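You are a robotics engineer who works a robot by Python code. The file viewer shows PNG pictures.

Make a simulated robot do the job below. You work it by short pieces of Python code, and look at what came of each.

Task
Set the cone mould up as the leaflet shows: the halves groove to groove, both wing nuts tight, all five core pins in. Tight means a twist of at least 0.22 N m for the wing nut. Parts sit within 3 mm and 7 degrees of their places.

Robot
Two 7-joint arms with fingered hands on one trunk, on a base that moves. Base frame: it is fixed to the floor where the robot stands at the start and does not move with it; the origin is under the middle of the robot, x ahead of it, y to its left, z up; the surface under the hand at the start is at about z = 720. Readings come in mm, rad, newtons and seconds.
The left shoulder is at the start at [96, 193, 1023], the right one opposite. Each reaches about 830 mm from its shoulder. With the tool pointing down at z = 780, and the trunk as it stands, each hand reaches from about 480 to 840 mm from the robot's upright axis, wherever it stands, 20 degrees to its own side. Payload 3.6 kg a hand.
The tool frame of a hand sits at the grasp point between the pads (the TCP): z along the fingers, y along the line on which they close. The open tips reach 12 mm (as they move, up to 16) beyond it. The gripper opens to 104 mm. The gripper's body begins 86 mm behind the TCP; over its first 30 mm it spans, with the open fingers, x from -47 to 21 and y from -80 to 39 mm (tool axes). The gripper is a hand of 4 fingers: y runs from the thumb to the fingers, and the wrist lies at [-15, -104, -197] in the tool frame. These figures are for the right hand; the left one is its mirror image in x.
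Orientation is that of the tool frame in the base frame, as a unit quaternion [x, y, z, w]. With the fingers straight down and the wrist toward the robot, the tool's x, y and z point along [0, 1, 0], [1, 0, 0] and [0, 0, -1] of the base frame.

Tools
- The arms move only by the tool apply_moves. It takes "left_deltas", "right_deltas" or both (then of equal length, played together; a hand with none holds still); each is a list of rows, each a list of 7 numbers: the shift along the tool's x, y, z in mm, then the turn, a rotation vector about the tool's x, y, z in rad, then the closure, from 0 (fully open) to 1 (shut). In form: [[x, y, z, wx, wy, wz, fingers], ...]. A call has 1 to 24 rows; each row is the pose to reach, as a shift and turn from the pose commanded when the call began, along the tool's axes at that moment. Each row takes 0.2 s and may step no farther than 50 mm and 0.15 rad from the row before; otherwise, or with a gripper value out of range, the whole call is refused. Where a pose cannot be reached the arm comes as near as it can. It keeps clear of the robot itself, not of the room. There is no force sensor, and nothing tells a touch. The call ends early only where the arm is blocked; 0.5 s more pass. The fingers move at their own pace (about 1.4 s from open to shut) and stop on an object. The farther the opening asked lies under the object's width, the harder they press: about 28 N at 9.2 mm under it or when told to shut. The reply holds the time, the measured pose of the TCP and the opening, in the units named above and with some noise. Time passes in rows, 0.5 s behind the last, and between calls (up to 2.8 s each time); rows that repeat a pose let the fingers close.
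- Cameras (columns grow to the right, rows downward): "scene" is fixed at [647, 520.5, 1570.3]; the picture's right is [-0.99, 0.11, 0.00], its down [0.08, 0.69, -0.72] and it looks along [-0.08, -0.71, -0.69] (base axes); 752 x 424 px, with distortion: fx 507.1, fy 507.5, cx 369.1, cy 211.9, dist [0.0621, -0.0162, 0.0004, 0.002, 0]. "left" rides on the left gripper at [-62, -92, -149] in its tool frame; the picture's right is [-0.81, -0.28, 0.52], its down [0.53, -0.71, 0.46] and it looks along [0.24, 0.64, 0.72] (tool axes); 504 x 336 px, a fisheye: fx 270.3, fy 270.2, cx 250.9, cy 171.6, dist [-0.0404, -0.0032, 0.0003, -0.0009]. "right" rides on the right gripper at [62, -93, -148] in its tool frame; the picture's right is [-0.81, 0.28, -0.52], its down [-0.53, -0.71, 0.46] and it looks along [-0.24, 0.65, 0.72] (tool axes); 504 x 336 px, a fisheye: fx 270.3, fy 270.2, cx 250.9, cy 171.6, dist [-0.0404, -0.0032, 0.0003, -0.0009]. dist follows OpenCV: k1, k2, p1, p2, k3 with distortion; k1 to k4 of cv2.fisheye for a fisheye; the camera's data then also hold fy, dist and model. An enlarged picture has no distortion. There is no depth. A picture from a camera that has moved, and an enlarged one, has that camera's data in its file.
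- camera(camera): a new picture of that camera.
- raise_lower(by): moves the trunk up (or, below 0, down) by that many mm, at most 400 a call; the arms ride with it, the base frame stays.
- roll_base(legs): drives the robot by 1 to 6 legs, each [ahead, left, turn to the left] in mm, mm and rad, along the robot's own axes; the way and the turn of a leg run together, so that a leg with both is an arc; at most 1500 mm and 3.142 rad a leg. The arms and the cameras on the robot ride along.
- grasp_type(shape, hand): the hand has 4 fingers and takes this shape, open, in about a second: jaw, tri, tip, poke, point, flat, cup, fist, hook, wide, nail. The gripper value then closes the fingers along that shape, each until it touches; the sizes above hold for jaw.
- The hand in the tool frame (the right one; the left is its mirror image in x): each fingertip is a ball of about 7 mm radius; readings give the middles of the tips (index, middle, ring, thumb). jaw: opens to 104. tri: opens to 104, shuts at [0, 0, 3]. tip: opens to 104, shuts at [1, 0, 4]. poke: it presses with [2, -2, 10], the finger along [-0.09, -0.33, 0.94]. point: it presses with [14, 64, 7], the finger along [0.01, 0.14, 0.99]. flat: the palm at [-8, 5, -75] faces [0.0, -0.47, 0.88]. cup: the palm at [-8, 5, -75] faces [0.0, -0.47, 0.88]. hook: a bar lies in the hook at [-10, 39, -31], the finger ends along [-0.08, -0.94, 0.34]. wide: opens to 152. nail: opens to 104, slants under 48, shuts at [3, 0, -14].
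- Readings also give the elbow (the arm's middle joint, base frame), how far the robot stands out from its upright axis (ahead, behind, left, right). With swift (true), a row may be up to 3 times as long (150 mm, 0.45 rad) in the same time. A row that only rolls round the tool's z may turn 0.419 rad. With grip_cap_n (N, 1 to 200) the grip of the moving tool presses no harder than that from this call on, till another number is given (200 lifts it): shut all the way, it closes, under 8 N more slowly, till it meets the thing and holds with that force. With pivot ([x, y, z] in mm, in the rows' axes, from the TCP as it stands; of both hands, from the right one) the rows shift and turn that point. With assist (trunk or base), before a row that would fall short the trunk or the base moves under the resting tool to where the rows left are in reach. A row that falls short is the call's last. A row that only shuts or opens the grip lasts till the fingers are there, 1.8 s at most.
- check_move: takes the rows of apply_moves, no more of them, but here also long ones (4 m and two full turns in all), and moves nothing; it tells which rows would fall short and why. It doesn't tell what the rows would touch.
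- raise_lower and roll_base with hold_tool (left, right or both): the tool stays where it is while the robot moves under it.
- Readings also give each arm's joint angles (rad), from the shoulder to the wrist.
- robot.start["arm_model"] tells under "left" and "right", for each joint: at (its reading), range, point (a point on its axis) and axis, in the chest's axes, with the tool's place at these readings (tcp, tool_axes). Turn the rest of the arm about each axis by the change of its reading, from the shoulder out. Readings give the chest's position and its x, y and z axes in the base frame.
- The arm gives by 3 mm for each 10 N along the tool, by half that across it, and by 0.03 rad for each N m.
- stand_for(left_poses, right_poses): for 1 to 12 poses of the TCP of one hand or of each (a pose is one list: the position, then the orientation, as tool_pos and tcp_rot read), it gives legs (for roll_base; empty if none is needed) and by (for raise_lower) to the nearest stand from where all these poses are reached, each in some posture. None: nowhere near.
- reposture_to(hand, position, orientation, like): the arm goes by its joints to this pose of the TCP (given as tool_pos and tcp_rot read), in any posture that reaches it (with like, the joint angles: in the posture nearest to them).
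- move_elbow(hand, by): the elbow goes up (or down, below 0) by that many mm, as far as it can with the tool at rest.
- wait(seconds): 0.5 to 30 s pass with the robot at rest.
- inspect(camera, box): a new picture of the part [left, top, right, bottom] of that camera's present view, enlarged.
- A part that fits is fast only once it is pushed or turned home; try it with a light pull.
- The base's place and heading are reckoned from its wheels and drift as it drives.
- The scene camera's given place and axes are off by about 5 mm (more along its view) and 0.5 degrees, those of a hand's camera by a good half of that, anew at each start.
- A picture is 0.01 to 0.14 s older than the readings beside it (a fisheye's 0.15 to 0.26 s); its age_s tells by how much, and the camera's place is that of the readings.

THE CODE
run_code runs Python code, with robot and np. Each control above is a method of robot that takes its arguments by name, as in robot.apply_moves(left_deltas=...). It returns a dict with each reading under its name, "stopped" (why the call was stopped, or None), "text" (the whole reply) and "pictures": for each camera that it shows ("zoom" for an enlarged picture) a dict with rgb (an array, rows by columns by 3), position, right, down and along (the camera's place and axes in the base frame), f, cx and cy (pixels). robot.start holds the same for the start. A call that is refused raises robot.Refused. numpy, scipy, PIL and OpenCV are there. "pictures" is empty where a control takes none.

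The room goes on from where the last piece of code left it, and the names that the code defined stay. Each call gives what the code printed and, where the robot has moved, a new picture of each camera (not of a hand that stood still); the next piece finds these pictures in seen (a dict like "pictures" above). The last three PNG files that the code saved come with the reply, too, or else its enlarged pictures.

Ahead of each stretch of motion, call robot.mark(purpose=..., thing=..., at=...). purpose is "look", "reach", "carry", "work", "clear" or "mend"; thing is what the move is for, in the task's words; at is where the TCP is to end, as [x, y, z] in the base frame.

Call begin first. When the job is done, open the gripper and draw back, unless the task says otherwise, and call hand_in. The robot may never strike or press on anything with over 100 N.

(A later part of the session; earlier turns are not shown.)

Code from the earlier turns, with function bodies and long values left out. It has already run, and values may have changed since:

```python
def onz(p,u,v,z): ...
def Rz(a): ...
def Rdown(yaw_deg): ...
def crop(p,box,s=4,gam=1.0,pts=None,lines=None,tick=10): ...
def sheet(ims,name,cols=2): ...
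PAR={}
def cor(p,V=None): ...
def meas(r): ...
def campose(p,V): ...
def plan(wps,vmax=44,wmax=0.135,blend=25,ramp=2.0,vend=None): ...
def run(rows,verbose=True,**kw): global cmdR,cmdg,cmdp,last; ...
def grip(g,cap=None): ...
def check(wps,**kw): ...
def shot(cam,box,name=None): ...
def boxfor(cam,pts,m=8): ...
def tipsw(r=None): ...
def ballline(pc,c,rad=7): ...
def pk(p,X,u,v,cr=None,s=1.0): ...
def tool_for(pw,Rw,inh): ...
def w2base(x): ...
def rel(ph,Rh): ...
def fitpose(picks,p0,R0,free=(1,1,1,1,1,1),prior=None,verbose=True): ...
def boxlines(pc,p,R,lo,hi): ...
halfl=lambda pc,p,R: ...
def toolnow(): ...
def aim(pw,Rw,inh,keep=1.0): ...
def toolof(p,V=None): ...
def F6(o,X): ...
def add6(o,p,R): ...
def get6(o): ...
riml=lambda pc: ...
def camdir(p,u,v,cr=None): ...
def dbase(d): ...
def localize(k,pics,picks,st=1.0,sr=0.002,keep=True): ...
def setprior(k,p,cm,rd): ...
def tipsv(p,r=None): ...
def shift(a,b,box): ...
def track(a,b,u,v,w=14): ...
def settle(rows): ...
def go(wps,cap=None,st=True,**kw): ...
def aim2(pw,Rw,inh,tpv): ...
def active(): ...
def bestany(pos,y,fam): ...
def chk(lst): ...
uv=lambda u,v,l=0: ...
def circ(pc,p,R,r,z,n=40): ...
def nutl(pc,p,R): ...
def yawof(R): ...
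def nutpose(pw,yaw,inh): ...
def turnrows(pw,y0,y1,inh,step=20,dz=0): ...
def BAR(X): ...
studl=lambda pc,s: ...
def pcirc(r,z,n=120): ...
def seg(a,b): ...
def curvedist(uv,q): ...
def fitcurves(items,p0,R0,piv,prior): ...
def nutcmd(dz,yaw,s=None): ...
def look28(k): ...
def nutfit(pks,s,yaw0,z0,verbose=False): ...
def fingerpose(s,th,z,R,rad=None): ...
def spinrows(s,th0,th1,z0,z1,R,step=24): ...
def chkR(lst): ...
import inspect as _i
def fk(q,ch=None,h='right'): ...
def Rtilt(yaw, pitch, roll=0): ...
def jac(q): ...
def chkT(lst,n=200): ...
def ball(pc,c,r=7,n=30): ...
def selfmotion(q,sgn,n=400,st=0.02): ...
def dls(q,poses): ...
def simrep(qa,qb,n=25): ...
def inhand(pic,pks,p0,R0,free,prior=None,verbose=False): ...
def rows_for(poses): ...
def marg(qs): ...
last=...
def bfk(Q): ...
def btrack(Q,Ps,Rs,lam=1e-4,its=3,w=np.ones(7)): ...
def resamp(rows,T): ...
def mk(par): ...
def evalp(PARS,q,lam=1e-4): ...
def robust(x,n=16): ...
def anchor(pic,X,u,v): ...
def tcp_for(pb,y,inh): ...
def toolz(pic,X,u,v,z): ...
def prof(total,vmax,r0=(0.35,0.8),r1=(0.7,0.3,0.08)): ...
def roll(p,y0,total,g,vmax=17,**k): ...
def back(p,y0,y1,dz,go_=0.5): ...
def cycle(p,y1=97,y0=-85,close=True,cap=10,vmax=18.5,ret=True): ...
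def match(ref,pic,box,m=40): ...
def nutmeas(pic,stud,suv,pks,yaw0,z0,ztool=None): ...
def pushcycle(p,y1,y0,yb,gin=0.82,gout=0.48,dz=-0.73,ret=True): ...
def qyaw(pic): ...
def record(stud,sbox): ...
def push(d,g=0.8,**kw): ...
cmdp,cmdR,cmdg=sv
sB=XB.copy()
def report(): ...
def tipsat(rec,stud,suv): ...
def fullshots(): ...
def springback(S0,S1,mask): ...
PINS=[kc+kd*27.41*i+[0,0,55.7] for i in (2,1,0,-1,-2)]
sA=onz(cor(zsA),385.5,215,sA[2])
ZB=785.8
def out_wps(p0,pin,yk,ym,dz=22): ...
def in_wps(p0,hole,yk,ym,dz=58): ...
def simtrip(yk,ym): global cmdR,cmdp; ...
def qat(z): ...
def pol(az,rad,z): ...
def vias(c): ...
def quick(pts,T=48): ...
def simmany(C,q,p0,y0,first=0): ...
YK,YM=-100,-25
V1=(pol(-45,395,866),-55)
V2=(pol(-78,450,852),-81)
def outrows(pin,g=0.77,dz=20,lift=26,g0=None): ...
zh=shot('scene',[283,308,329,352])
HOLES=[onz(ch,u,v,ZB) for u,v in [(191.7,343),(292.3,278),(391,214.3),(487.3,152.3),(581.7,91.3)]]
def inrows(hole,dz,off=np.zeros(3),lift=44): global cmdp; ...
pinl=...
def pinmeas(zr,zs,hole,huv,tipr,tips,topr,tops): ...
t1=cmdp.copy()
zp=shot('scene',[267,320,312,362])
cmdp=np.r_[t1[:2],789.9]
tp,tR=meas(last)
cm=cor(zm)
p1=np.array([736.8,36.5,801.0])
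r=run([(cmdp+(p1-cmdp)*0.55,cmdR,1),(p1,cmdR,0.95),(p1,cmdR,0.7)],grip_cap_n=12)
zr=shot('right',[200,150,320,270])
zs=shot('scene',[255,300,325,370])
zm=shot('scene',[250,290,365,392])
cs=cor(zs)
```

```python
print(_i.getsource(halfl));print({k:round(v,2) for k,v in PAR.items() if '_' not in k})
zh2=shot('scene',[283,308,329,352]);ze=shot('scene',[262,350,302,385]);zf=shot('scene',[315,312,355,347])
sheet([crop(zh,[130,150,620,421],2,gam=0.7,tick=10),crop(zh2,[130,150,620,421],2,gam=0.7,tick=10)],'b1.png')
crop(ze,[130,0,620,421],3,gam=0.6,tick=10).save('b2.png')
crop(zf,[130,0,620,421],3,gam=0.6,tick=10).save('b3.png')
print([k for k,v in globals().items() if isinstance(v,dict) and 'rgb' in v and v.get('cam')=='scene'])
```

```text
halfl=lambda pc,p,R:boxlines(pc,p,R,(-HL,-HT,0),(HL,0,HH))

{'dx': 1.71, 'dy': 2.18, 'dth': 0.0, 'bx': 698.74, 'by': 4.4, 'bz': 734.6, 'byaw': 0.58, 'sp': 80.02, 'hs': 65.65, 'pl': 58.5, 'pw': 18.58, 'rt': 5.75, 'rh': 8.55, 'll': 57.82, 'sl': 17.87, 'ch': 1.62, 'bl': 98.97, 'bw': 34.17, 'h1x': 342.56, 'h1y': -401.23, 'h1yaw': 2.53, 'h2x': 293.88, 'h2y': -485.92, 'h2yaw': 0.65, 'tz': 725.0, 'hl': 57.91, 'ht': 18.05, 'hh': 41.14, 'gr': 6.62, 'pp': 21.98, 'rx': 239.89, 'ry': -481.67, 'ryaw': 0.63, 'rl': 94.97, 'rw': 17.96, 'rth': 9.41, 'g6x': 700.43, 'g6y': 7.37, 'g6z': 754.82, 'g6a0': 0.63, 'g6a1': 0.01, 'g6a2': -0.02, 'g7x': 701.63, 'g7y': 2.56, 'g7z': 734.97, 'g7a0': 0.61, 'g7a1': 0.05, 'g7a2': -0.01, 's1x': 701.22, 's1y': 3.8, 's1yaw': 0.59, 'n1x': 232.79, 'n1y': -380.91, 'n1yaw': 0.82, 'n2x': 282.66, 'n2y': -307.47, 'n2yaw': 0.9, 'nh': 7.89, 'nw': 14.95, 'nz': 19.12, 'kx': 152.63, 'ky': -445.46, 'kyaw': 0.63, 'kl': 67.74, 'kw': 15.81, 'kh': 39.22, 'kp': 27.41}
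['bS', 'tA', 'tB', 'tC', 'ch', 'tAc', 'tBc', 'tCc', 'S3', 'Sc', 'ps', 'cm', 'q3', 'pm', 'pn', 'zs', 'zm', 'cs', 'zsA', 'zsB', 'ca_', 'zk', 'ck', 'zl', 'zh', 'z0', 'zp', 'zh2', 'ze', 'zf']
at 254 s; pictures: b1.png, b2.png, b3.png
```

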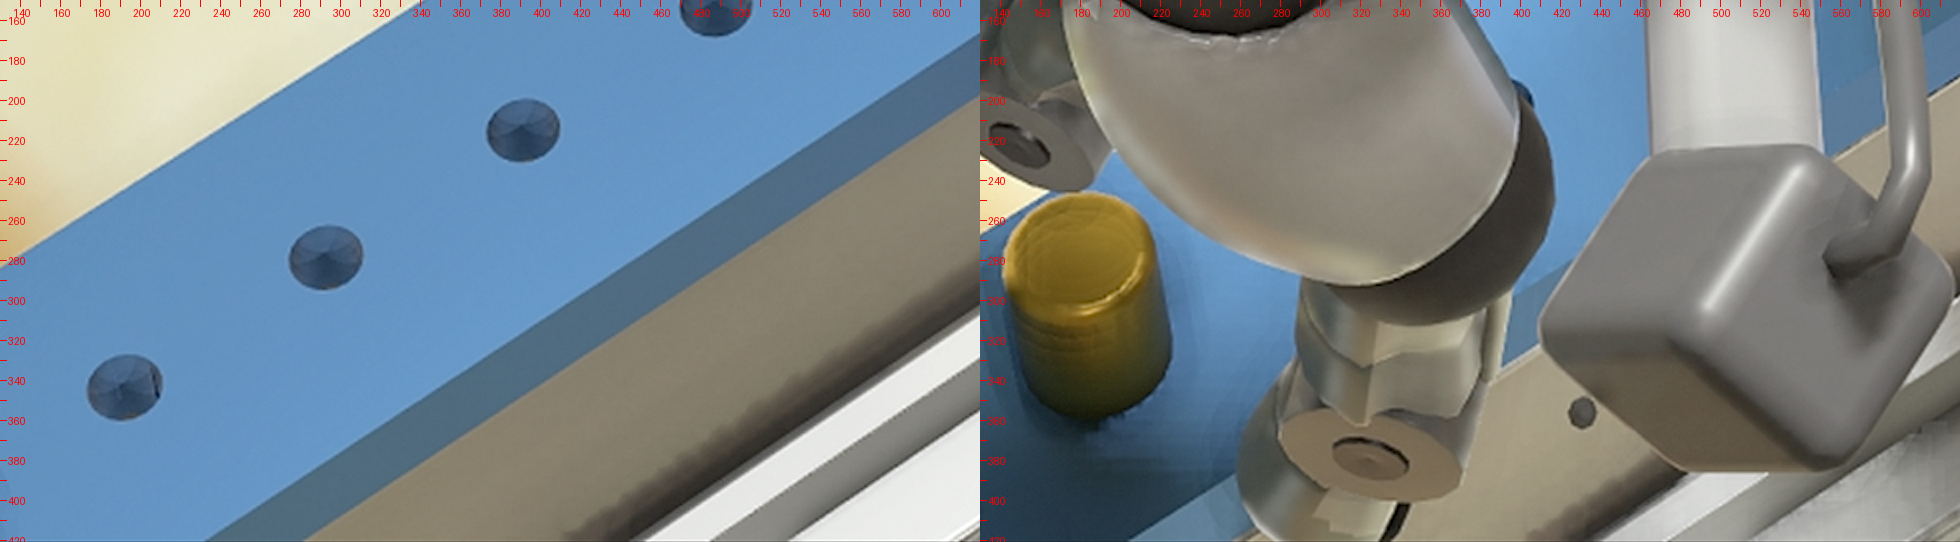

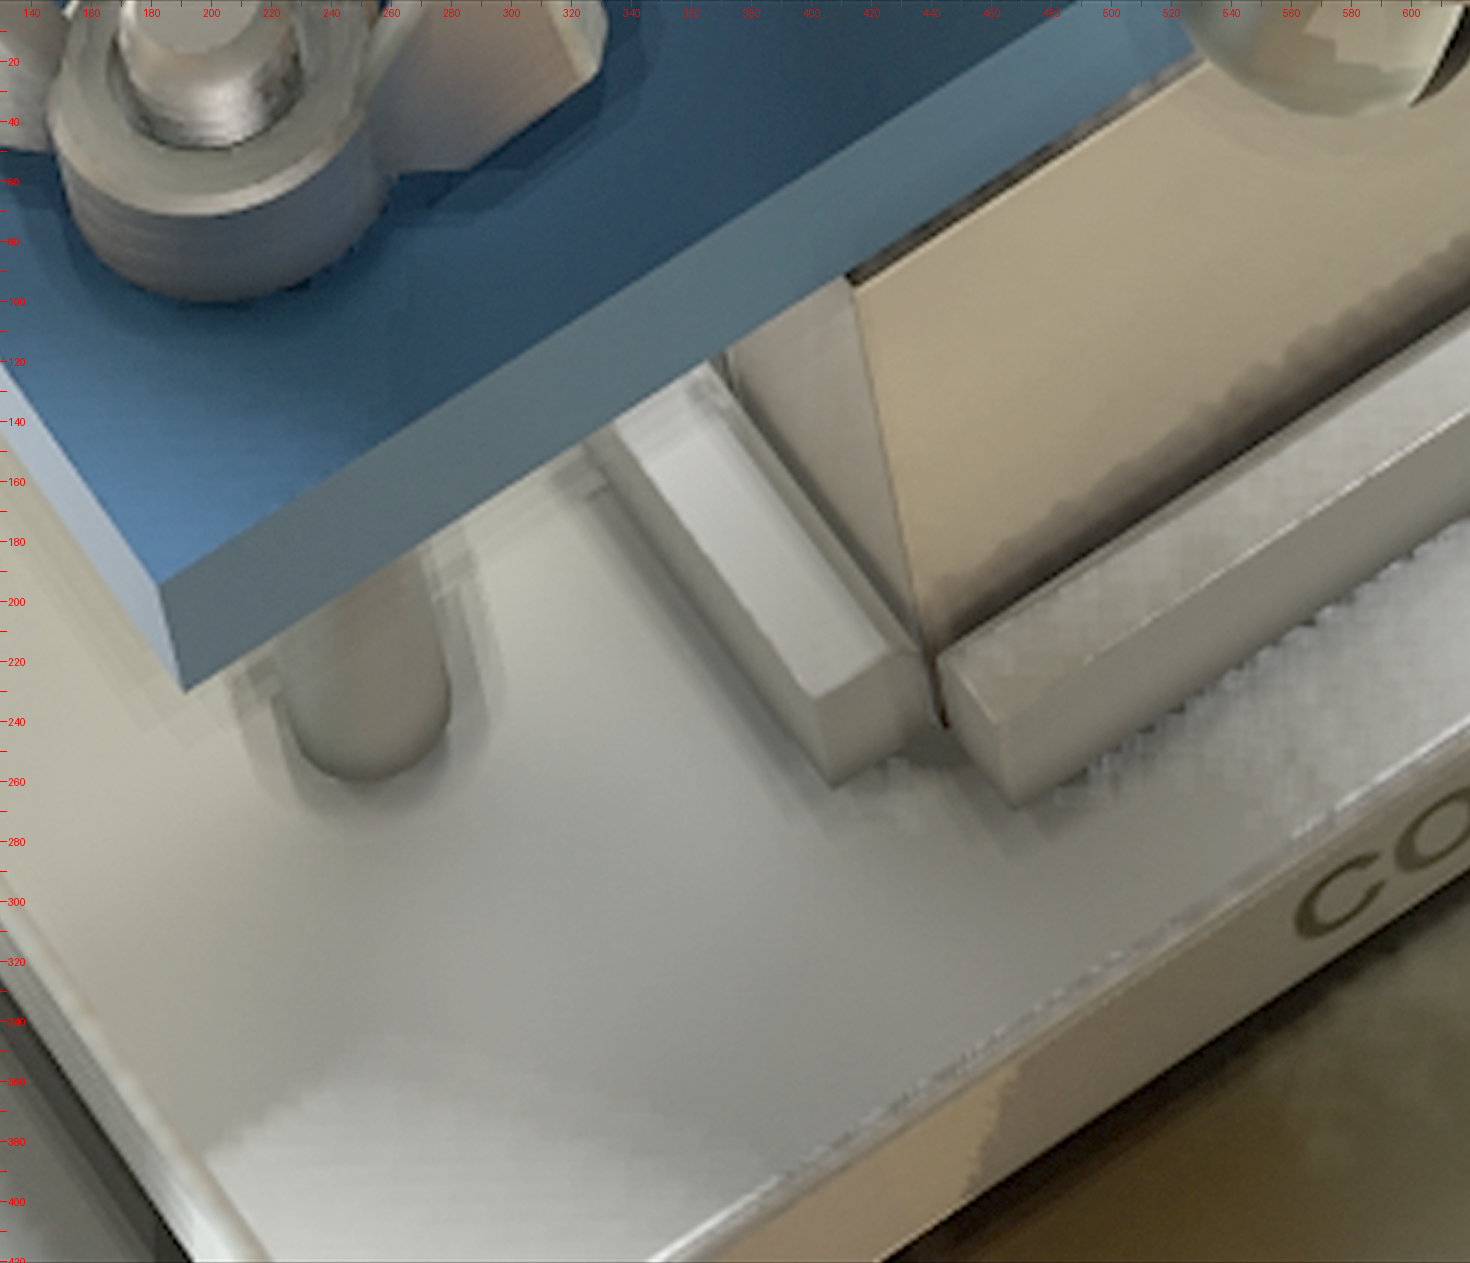

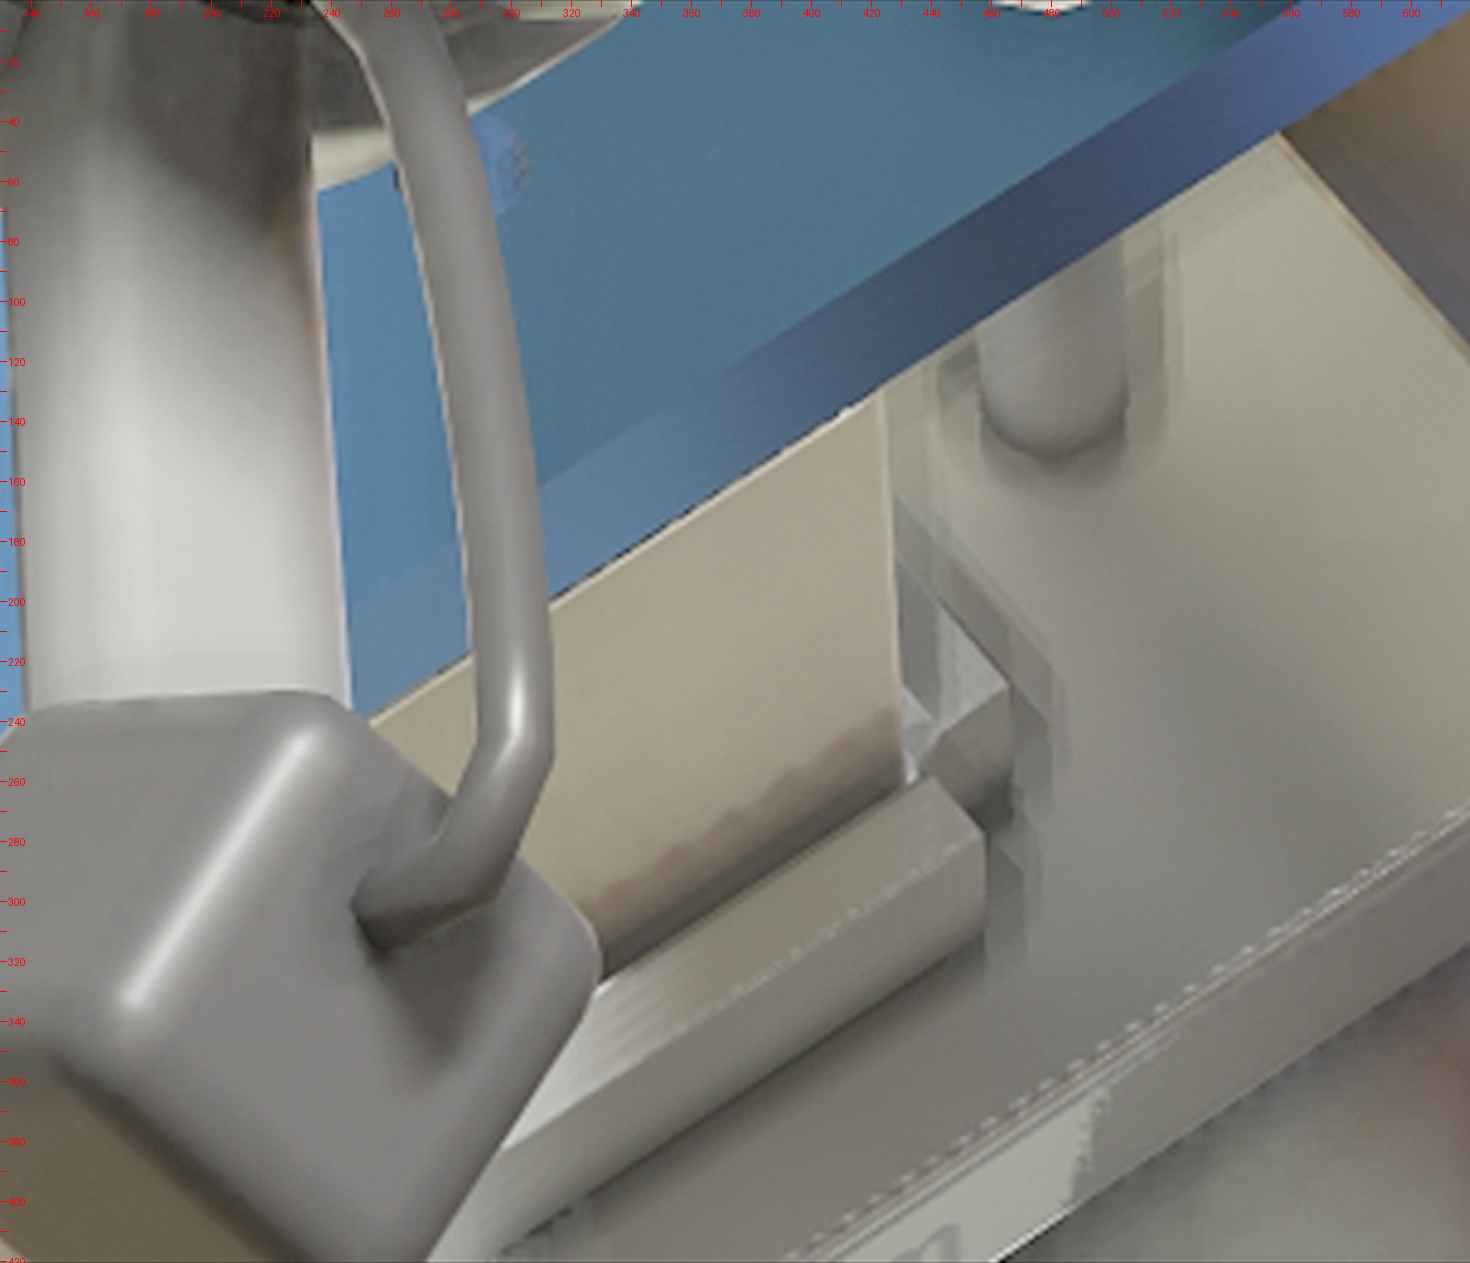

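```python
sB_prev=sB.copy();sB=onz(cor(zs),238.7,299.3,sB[2]);print(sB,sB-sB_prev)
robot.mark(purpose='mend',thing='second wing nut',at=[768,45,805])
pB=np.r_[sB[:2]+[0.3,0.1],805.2]
rows=plan([(cmdp+[0,0,13],-25,0.72),(cmdp+[2,1,27],-14,0.74),(pB+[-1,0,25],52,0.79),(pB,62,0.8)],vmax=30,wmax=0.3,blend=10)
rows+=[(pB,Rdown(y),0.8) for y in (52,40,30,22,16,13,12.15,12)]
r=run(rows,swift=True,grip_cap_n=30)
z,zs=report()
sheet([crop(z,[180,20,480,360],3,gam=0.6,tick=10),crop(zs,[210,40,540,380],3,gam=0.8,tick=10,lines=nutl(cor(zs),sB+[0,0,-13.8],Rz(np.radians(-3))))],'b2.png')
```

```text
[768.04  45.11 800.25] [ 1.17 -2.14  0.  ]
t 258.1 pos [768.6  45.  805.4] err [ 0.26 -0.21  0.2 ] rot err [0.0044, -0.001, 0.0016] open 18.9 g 0.8
  tips [[1.3, 15.7, 4.0], [-9.2, -4.0, -52.6], [-24.6, -6.0, -61.0], [-1.6, -16.6, 3.3]] q [1.504, 0.925, -1.134, 1.806, 0.812, -1.058, 0.702] elbow [450.5, -182.5, 1008.9] chest z 1130.7
cmd yaw 12.00 read 12.09 pics 12.13 12.13 tips [1.3, 15.7, 4.0] [-1.6, -16.6, 3.3] open 18.9
   pos err in tool [-0.26  0.21 -0.2 ] [-0.05 -0.07  0.15]
at 258 s; pictures: scene, right, b2.png
```

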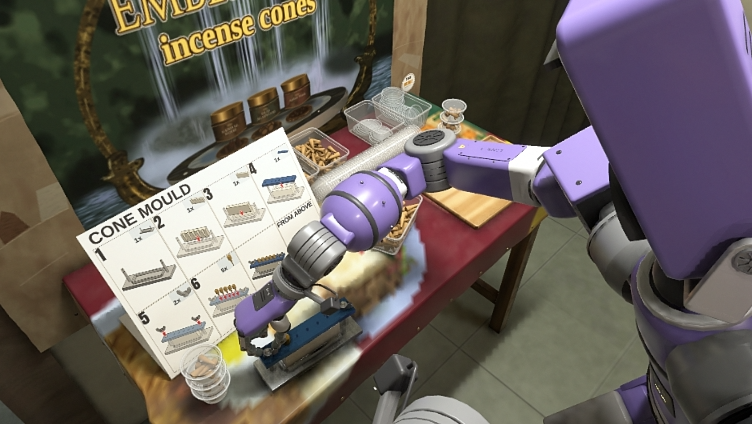

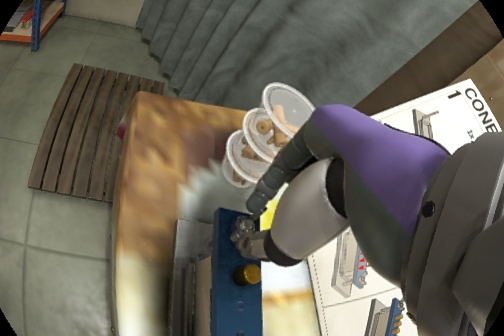

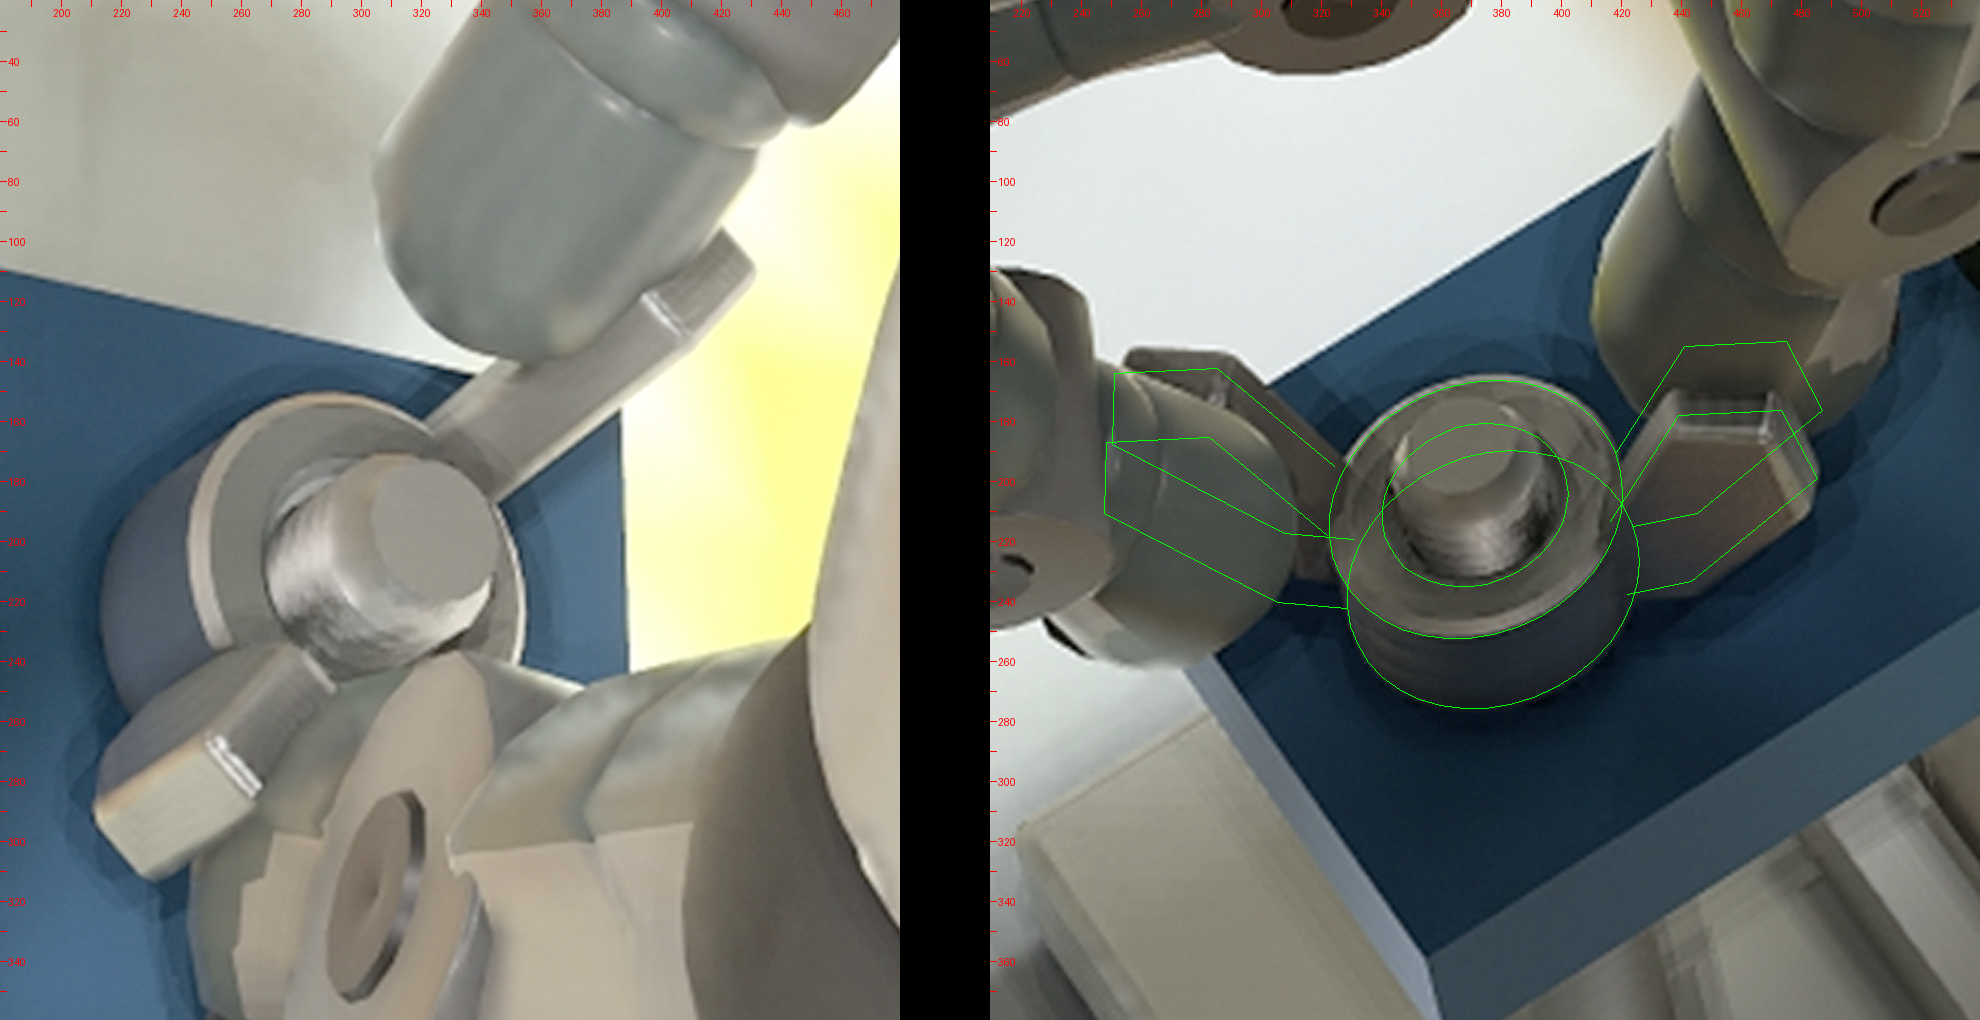

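```python
robot.mark(purpose='work',thing='second wing nut',at=[768,45,805])
push(14,g=0.8)
z,zs=report()
sheet([crop(z,[180,20,480,360],3,gam=0.6,tick=10),crop(zs,[210,40,540,380],3,gam=0.8,tick=10,lines=nutl(cor(zs),sB+[0,0,-13.8],Rz(np.radians(-18))))],'b2.png')
```

```text
cmd yaw -2.00 read -1.30 pics -1.24 -1.24 tips [1.3, 15.7, 4.0] [-7.4, -18.1, 2.4] open 18.6
   pos err in tool [1.92 0.99 0.1 ] [ 2.36 -0.1  -0.06]
at 259 s; pictures: scene, right, b2.png
```

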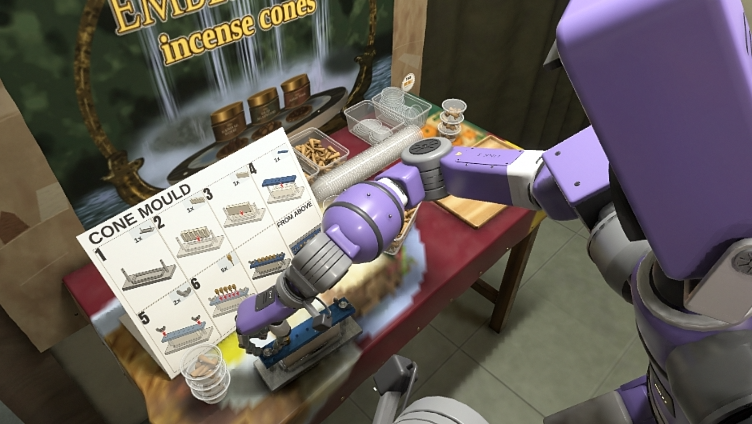

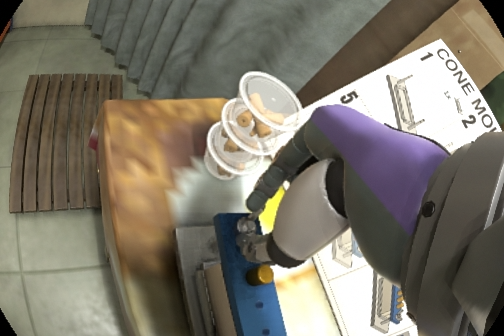

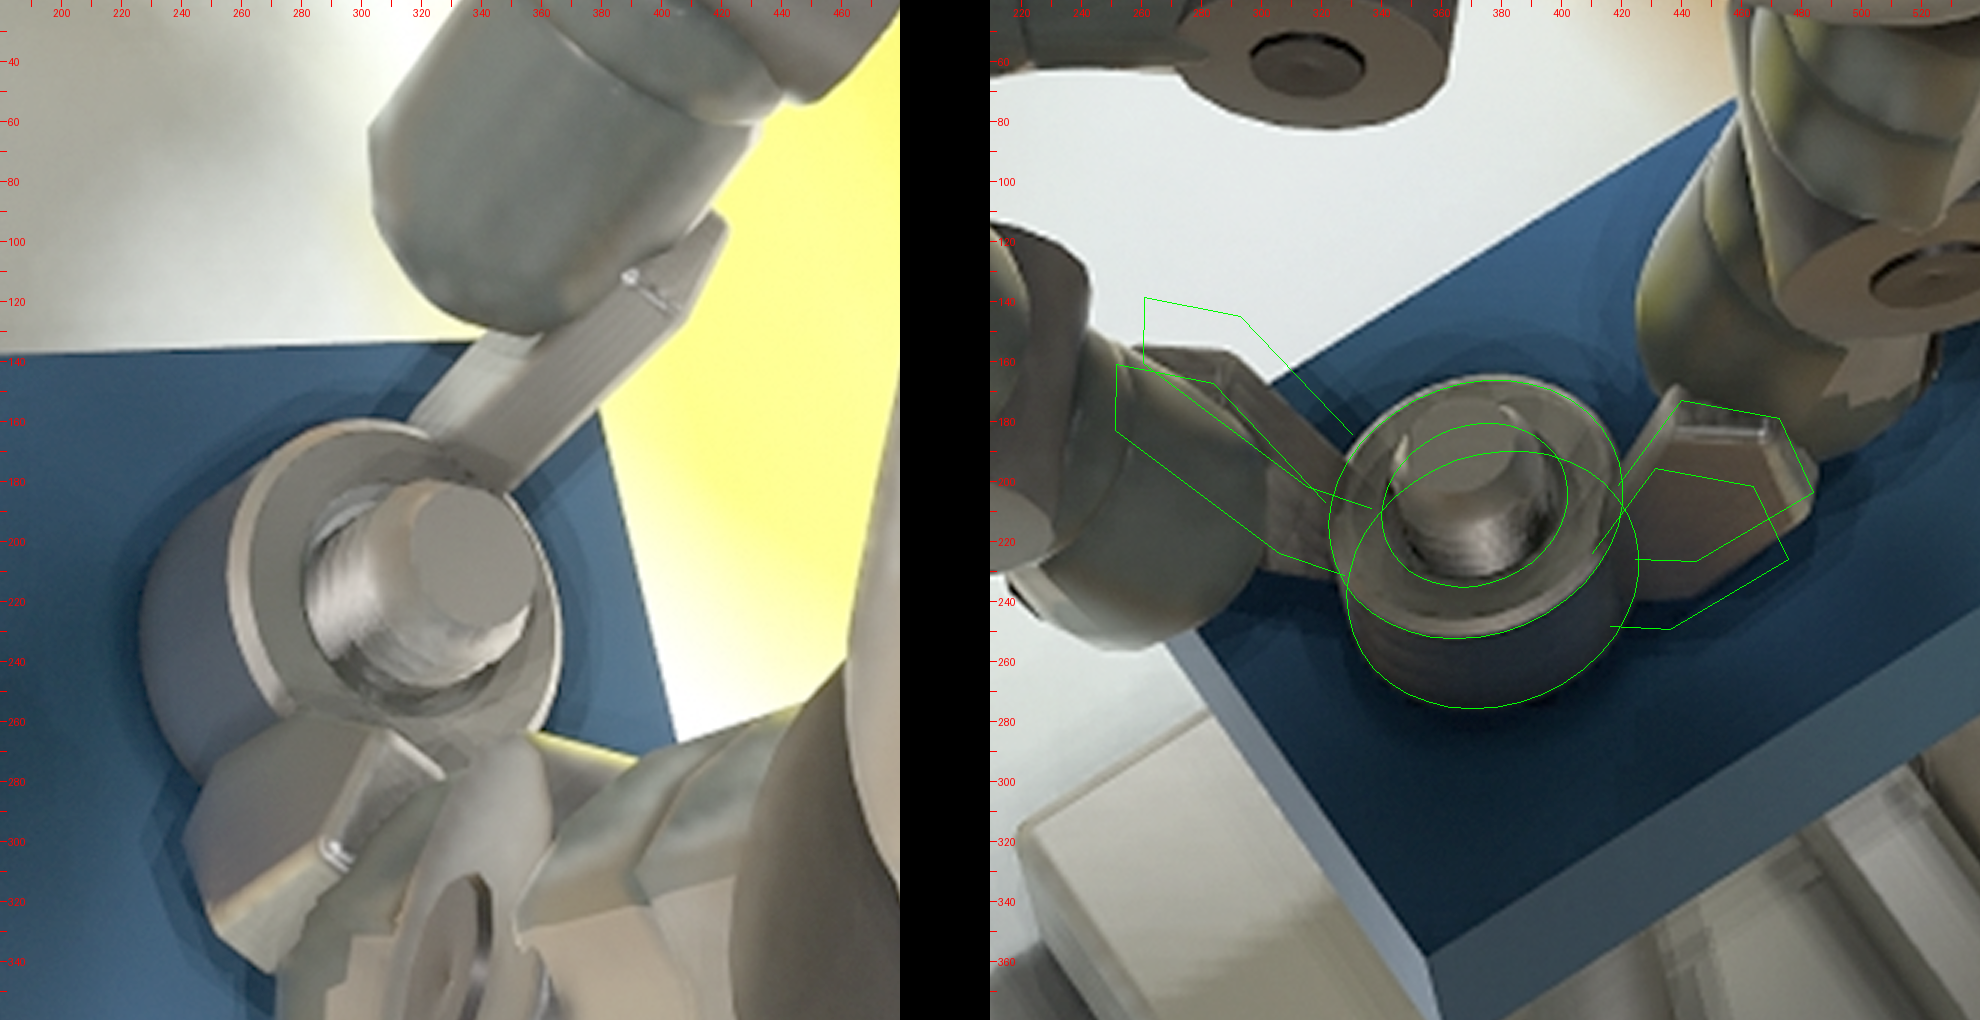

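```python
S0=fullshots();r0=last
robot.mark(purpose='clear',thing='second wing nut',at=[768,45,805])
r=run([(cmdp,cmdR,0.56)],verbose=False)
S1=fullshots();mk_=np.zeros((504,504),np.uint8);mk_[:,:170]=255
springback(S0,S1,mk_)
dq=np.array(r['right_joint angles'])-np.array(r0['right_joint angles']);J=jac(np.array(r0['right_joint angles']));dx=J@dq;print('by joints',cmdR.T@dx[:3],np.round(cmdR.T@dx[3:],4).tolist())
def outrows(pin,g=0.77,dz=20,g0=None):
    global cmdp
    y0=yawof(cmdR);g0=cmdg if g0 is None else g0;p0=cmdp.copy()
    pre=[(p0+[0,0,z],cmdR,g0) for z in (7,22)];cmdp=pre[-1][0]
    rows=plan([(p0+[-5,-7,42],y0-3,g0),(V1[0]+[0,0,-14],V1[1],g),(V2[0]+[0,0,-14],V2[1],g),(pin+[8,4,dz+10],YK,g),(pin+[0,0,dz],YK,g)],blend=30,ramp=1.5)
    cmdp=p0;return pre+rows
KOFF=np.array([0.7,-0.6,0])
rows=settle(outrows(PINS[1]+KOFF,dz=16));print(len(rows))
t=chkT([(p,R) for p,R,g in rows][-24:]);print(t)
if t.startswith('every'):
    robot.mark(purpose='reach',thing='second core pin',at=[175,-429,778])
    r=run(rows,grip_cap_n=15)
    zr=shot('right',[205,180,285,260]);c=cor(zr)
    crop(zr,[60,60,460,460],3,gam=0.7,tick=10,lines=pinl(c,PINS[1])[:2]).save('b1.png')
    zm=shot('scene',[250,290,365,392]);zh=shot('scene',[280,305,330,352]);ch=cor(zh)
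    crop(zh,[130,10,620,410],3,gam=0.7,tick=10,lines=[circ(ch,h,np.eye(3),3.5,0) for h in HOLES]).save('b2.png')
```

```text
features 96 rms 0.00033 turn in tool axes [0.0017, -0.0065, 0.0104]
by joints [-2.26  0.18  0.05] [-0.0, -0.0041, 0.0101]
23
every row is in reach
t 265.3 pos [ 174.9 -429.7  796.3] err [-0.56  0.26 -0.4 ] rot err [-0.0005, -0.006, 0.0043] open 24.7 g 0.77
  tips [[-0.6, 19.2, 3.9], [-7.7, -4.6, -46.5], [-24.5, -7.3, -54.5], [0.3, -19.8, 3.0]] q [1.492, 2.391, -2.101, 1.855, 0.588, -0.482, 2.094] elbow [94.6, -181.3, 1233.0] chest z 1130.4
at 265 s; pictures: scene, right, b1.png, b2.png
```

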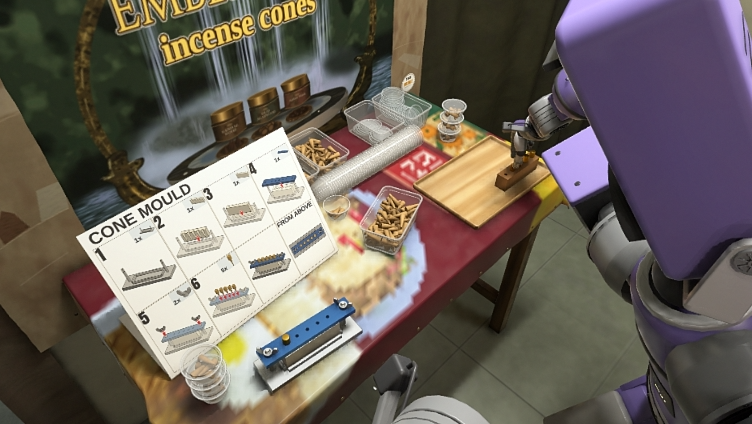

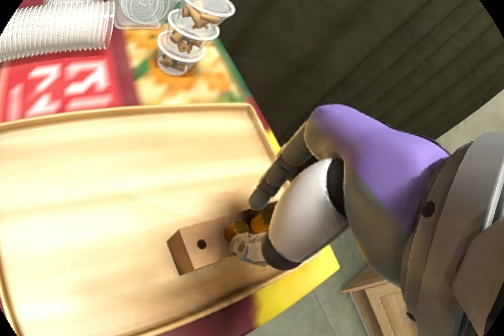

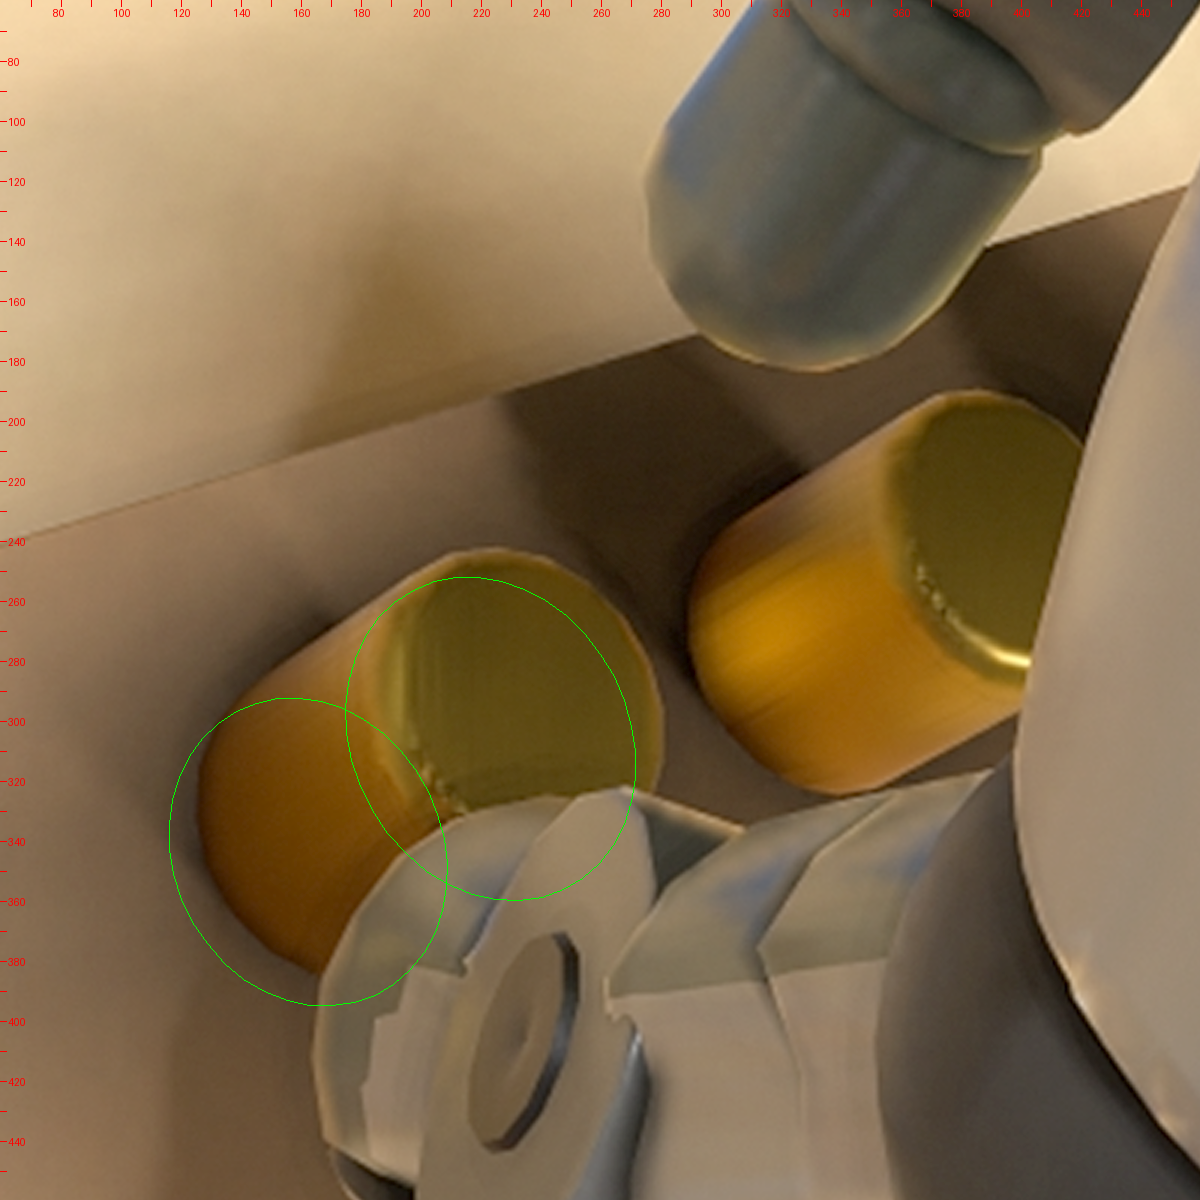

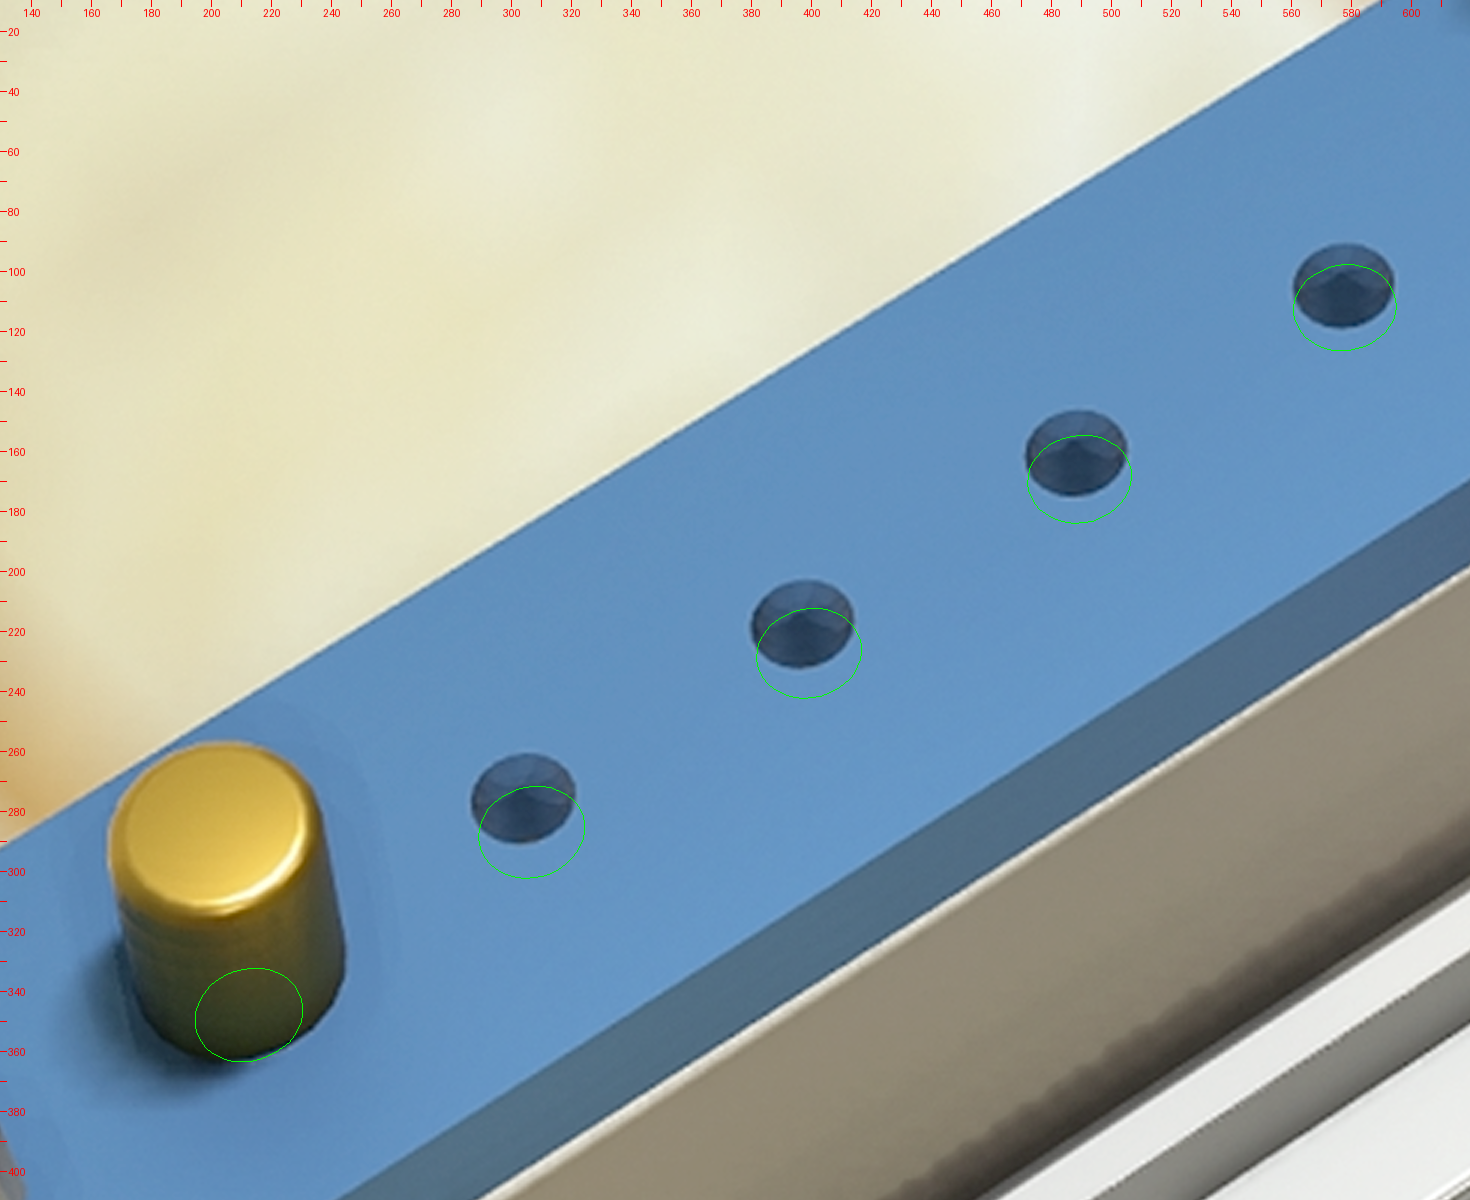

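```python
import inspect as _i
print(cmdp,cmdg,KOFF,YK,YM)
print(np.round(PINS,1)); print(np.round(HOLES,1))
print(toolz(zr,PINS[1],232.5,296.5,cmdp[2]))
for uv in [(304,275.7),(397,217.3),(488.3,160.3),(577.5,104.7)]:
    print(np.round(onz(ch,*uv,ZB),2))
```

```text
[ 175.46 -429.96  796.7 ] 0.77 [ 0.7 -0.6  0. ] -100 -25
[[ 196.9 -413.2  780.7]
 [ 174.8 -429.4  780.7]
 [ 152.6 -445.5  780.7]
 [ 130.4 -461.6  780.7]
 [ 108.3 -477.8  780.7]]
[[736.4  28.1 785.8]
 [717.9  16.3 785.8]
 [699.3   4.4 785.8]
 [680.8  -7.4 785.8]
 [662.2 -19.3 785.8]]
(array([ 174.23, -430.83,  796.7 ]), array([[ 0.99, -0.17,  0.  ],
       [-0.17, -0.99, -0.  ],
       [ 0.  ,  0.  , -1.  ]]))
[718.43  13.6  785.8 ]
[699.72   1.98 785.8 ]
[680.95  -9.61 785.8 ]
[662.22 -21.15 785.8 ]
at 265 s; pictures: none, as the robot has not moved
```

```python
zr=shot('right',[205,180,285,260],'b1.png')
zk=shot('scene',[488,143,548,196],'b2.png')
zh=shot('scene',[280,305,330,352],'b3.png')
print(zr['rgb'].shape,zk['rgb'].shape,zh['rgb'].shape)
print(last['right_fingertips'],last['right_opening'])
```

```text
(504, 504, 3) (421, 752, 3) (421, 752, 3)
[[-0.6, 19.2, 3.9], [-7.7, -4.6, -46.5], [-24.5, -7.3, -54.5], [0.3, -19.8, 3.0]] 24.7
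at 265 s; pictures: b1.png, b2.png, b3.png
```

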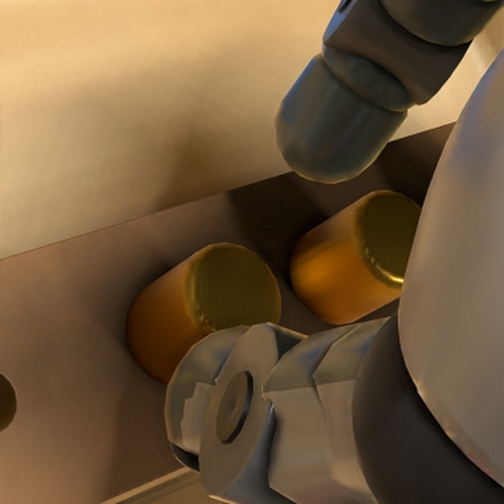

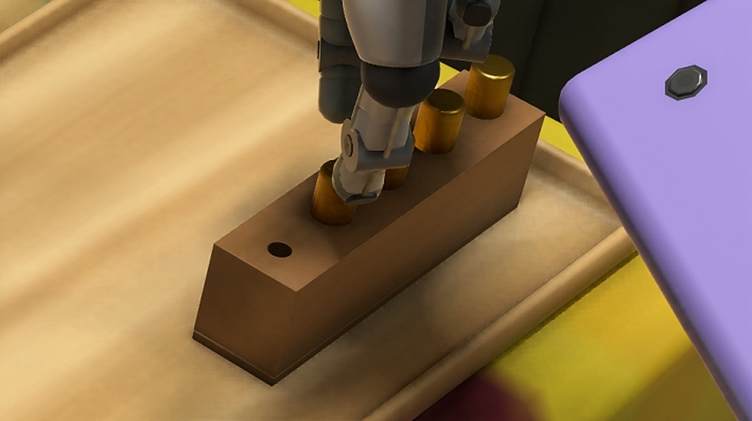

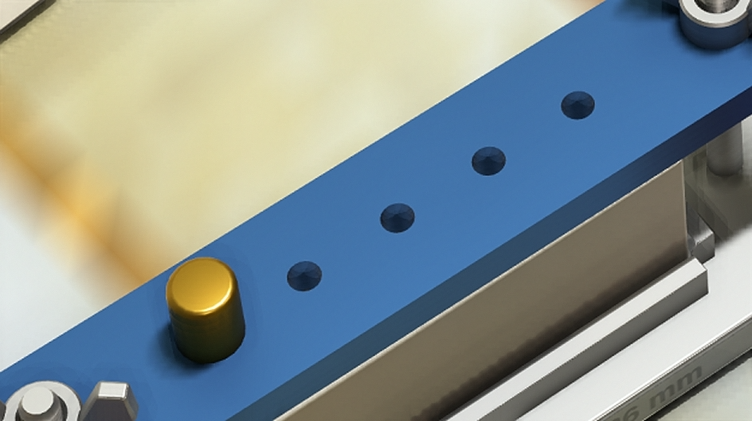

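```python
HOLES=np.array(HOLES,float)
for i,uv in enumerate([(304,275.7),(397,217.3),(488.3,160.3),(577.5,104.7)]): HOLES[i+1]=onz(zh,*uv,ZB) if False else onz(ch,*uv,ZB)
HOLES[0]=2*HOLES[1]-HOLES[2]
print(HOLES)
for uv in [(232.5,296.5),(234,290)]:
    print(toolz(zr,PINS[1],*uv,cmdp[2])[0]-PINS[1])
ca,sh=anchor(zr,PINS[1],234,290)
L=pinl(ca,PINS[1])+pinl(ca,PINS[2])
crop(zr,[100,160,440,400],3,0.7,lines=L).save('b1.png')
print(sh, toolof(zr,PAR)[0]-cmdp)
```

```text
[[737.14  25.23 785.8 ]
 [718.43  13.6  785.8 ]
 [699.72   1.98 785.8 ]
 [680.95  -9.61 785.8 ]
 [662.22 -21.15 785.8 ]]
[-0.53 -1.47 16.  ]
[-0.47 -0.58 16.  ]
[ 0.47  1.81 -1.13] [-1.96 -2.13  0.45]
at 265 s; pictures: b1.png
```

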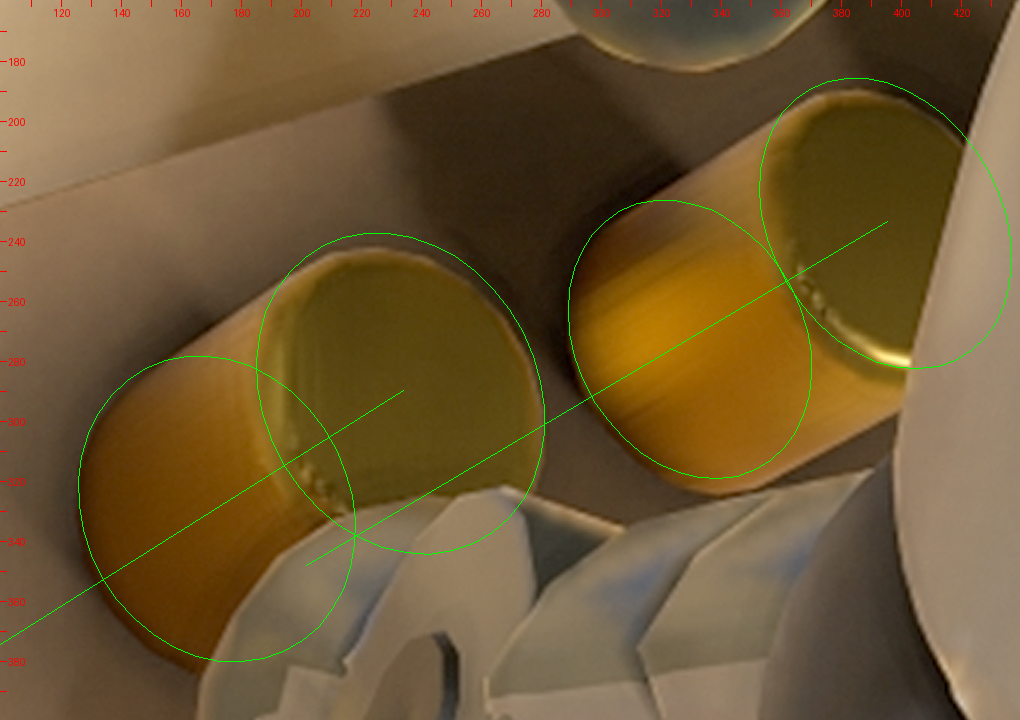

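```python
tg=np.array([cmdp[0]+0.6,cmdp[1]+1.1,778.4])
KOFF2=tg-PINS[1];KOFF2[2]=0;print(KOFF2)
robot.mark(purpose='reach',thing='core pin 2',at=tg.tolist())
rows=plan([(tg,YK,0.77)],vmax=14)+[(tg,Rdown(YK),1.0)]
run(rows,grip_cap_n=15)
zr=shot('right',[205,180,285,260],'b1.png')
zk=shot('scene',[488,143,548,196],'b2.png')
print(toolof(zr,PAR)[0]-cmdp)
```

```text
[1.3 0.5 0. ]
t 267.7 pos [ 176.7 -428.8  778.4] err [0.64 0.06 0.  ] rot err [-0.0003, -0.004, 0.0043] open 10.5 g 1.0
  tips [[1.4, 9.8, 4.1], [-7.5, -2.8, -52.1], [-25.9, -6.8, -59.7], [0.5, -12.8, 1.2]] q [1.564, 2.37, -2.152, 1.84, 0.539, -0.511, 2.114] elbow [88.9, -185.9, 1215.2] chest z 1130.4
[-0.2  -0.46 -0.19]
at 268 s; pictures: scene, right, b1.png, b2.png
```

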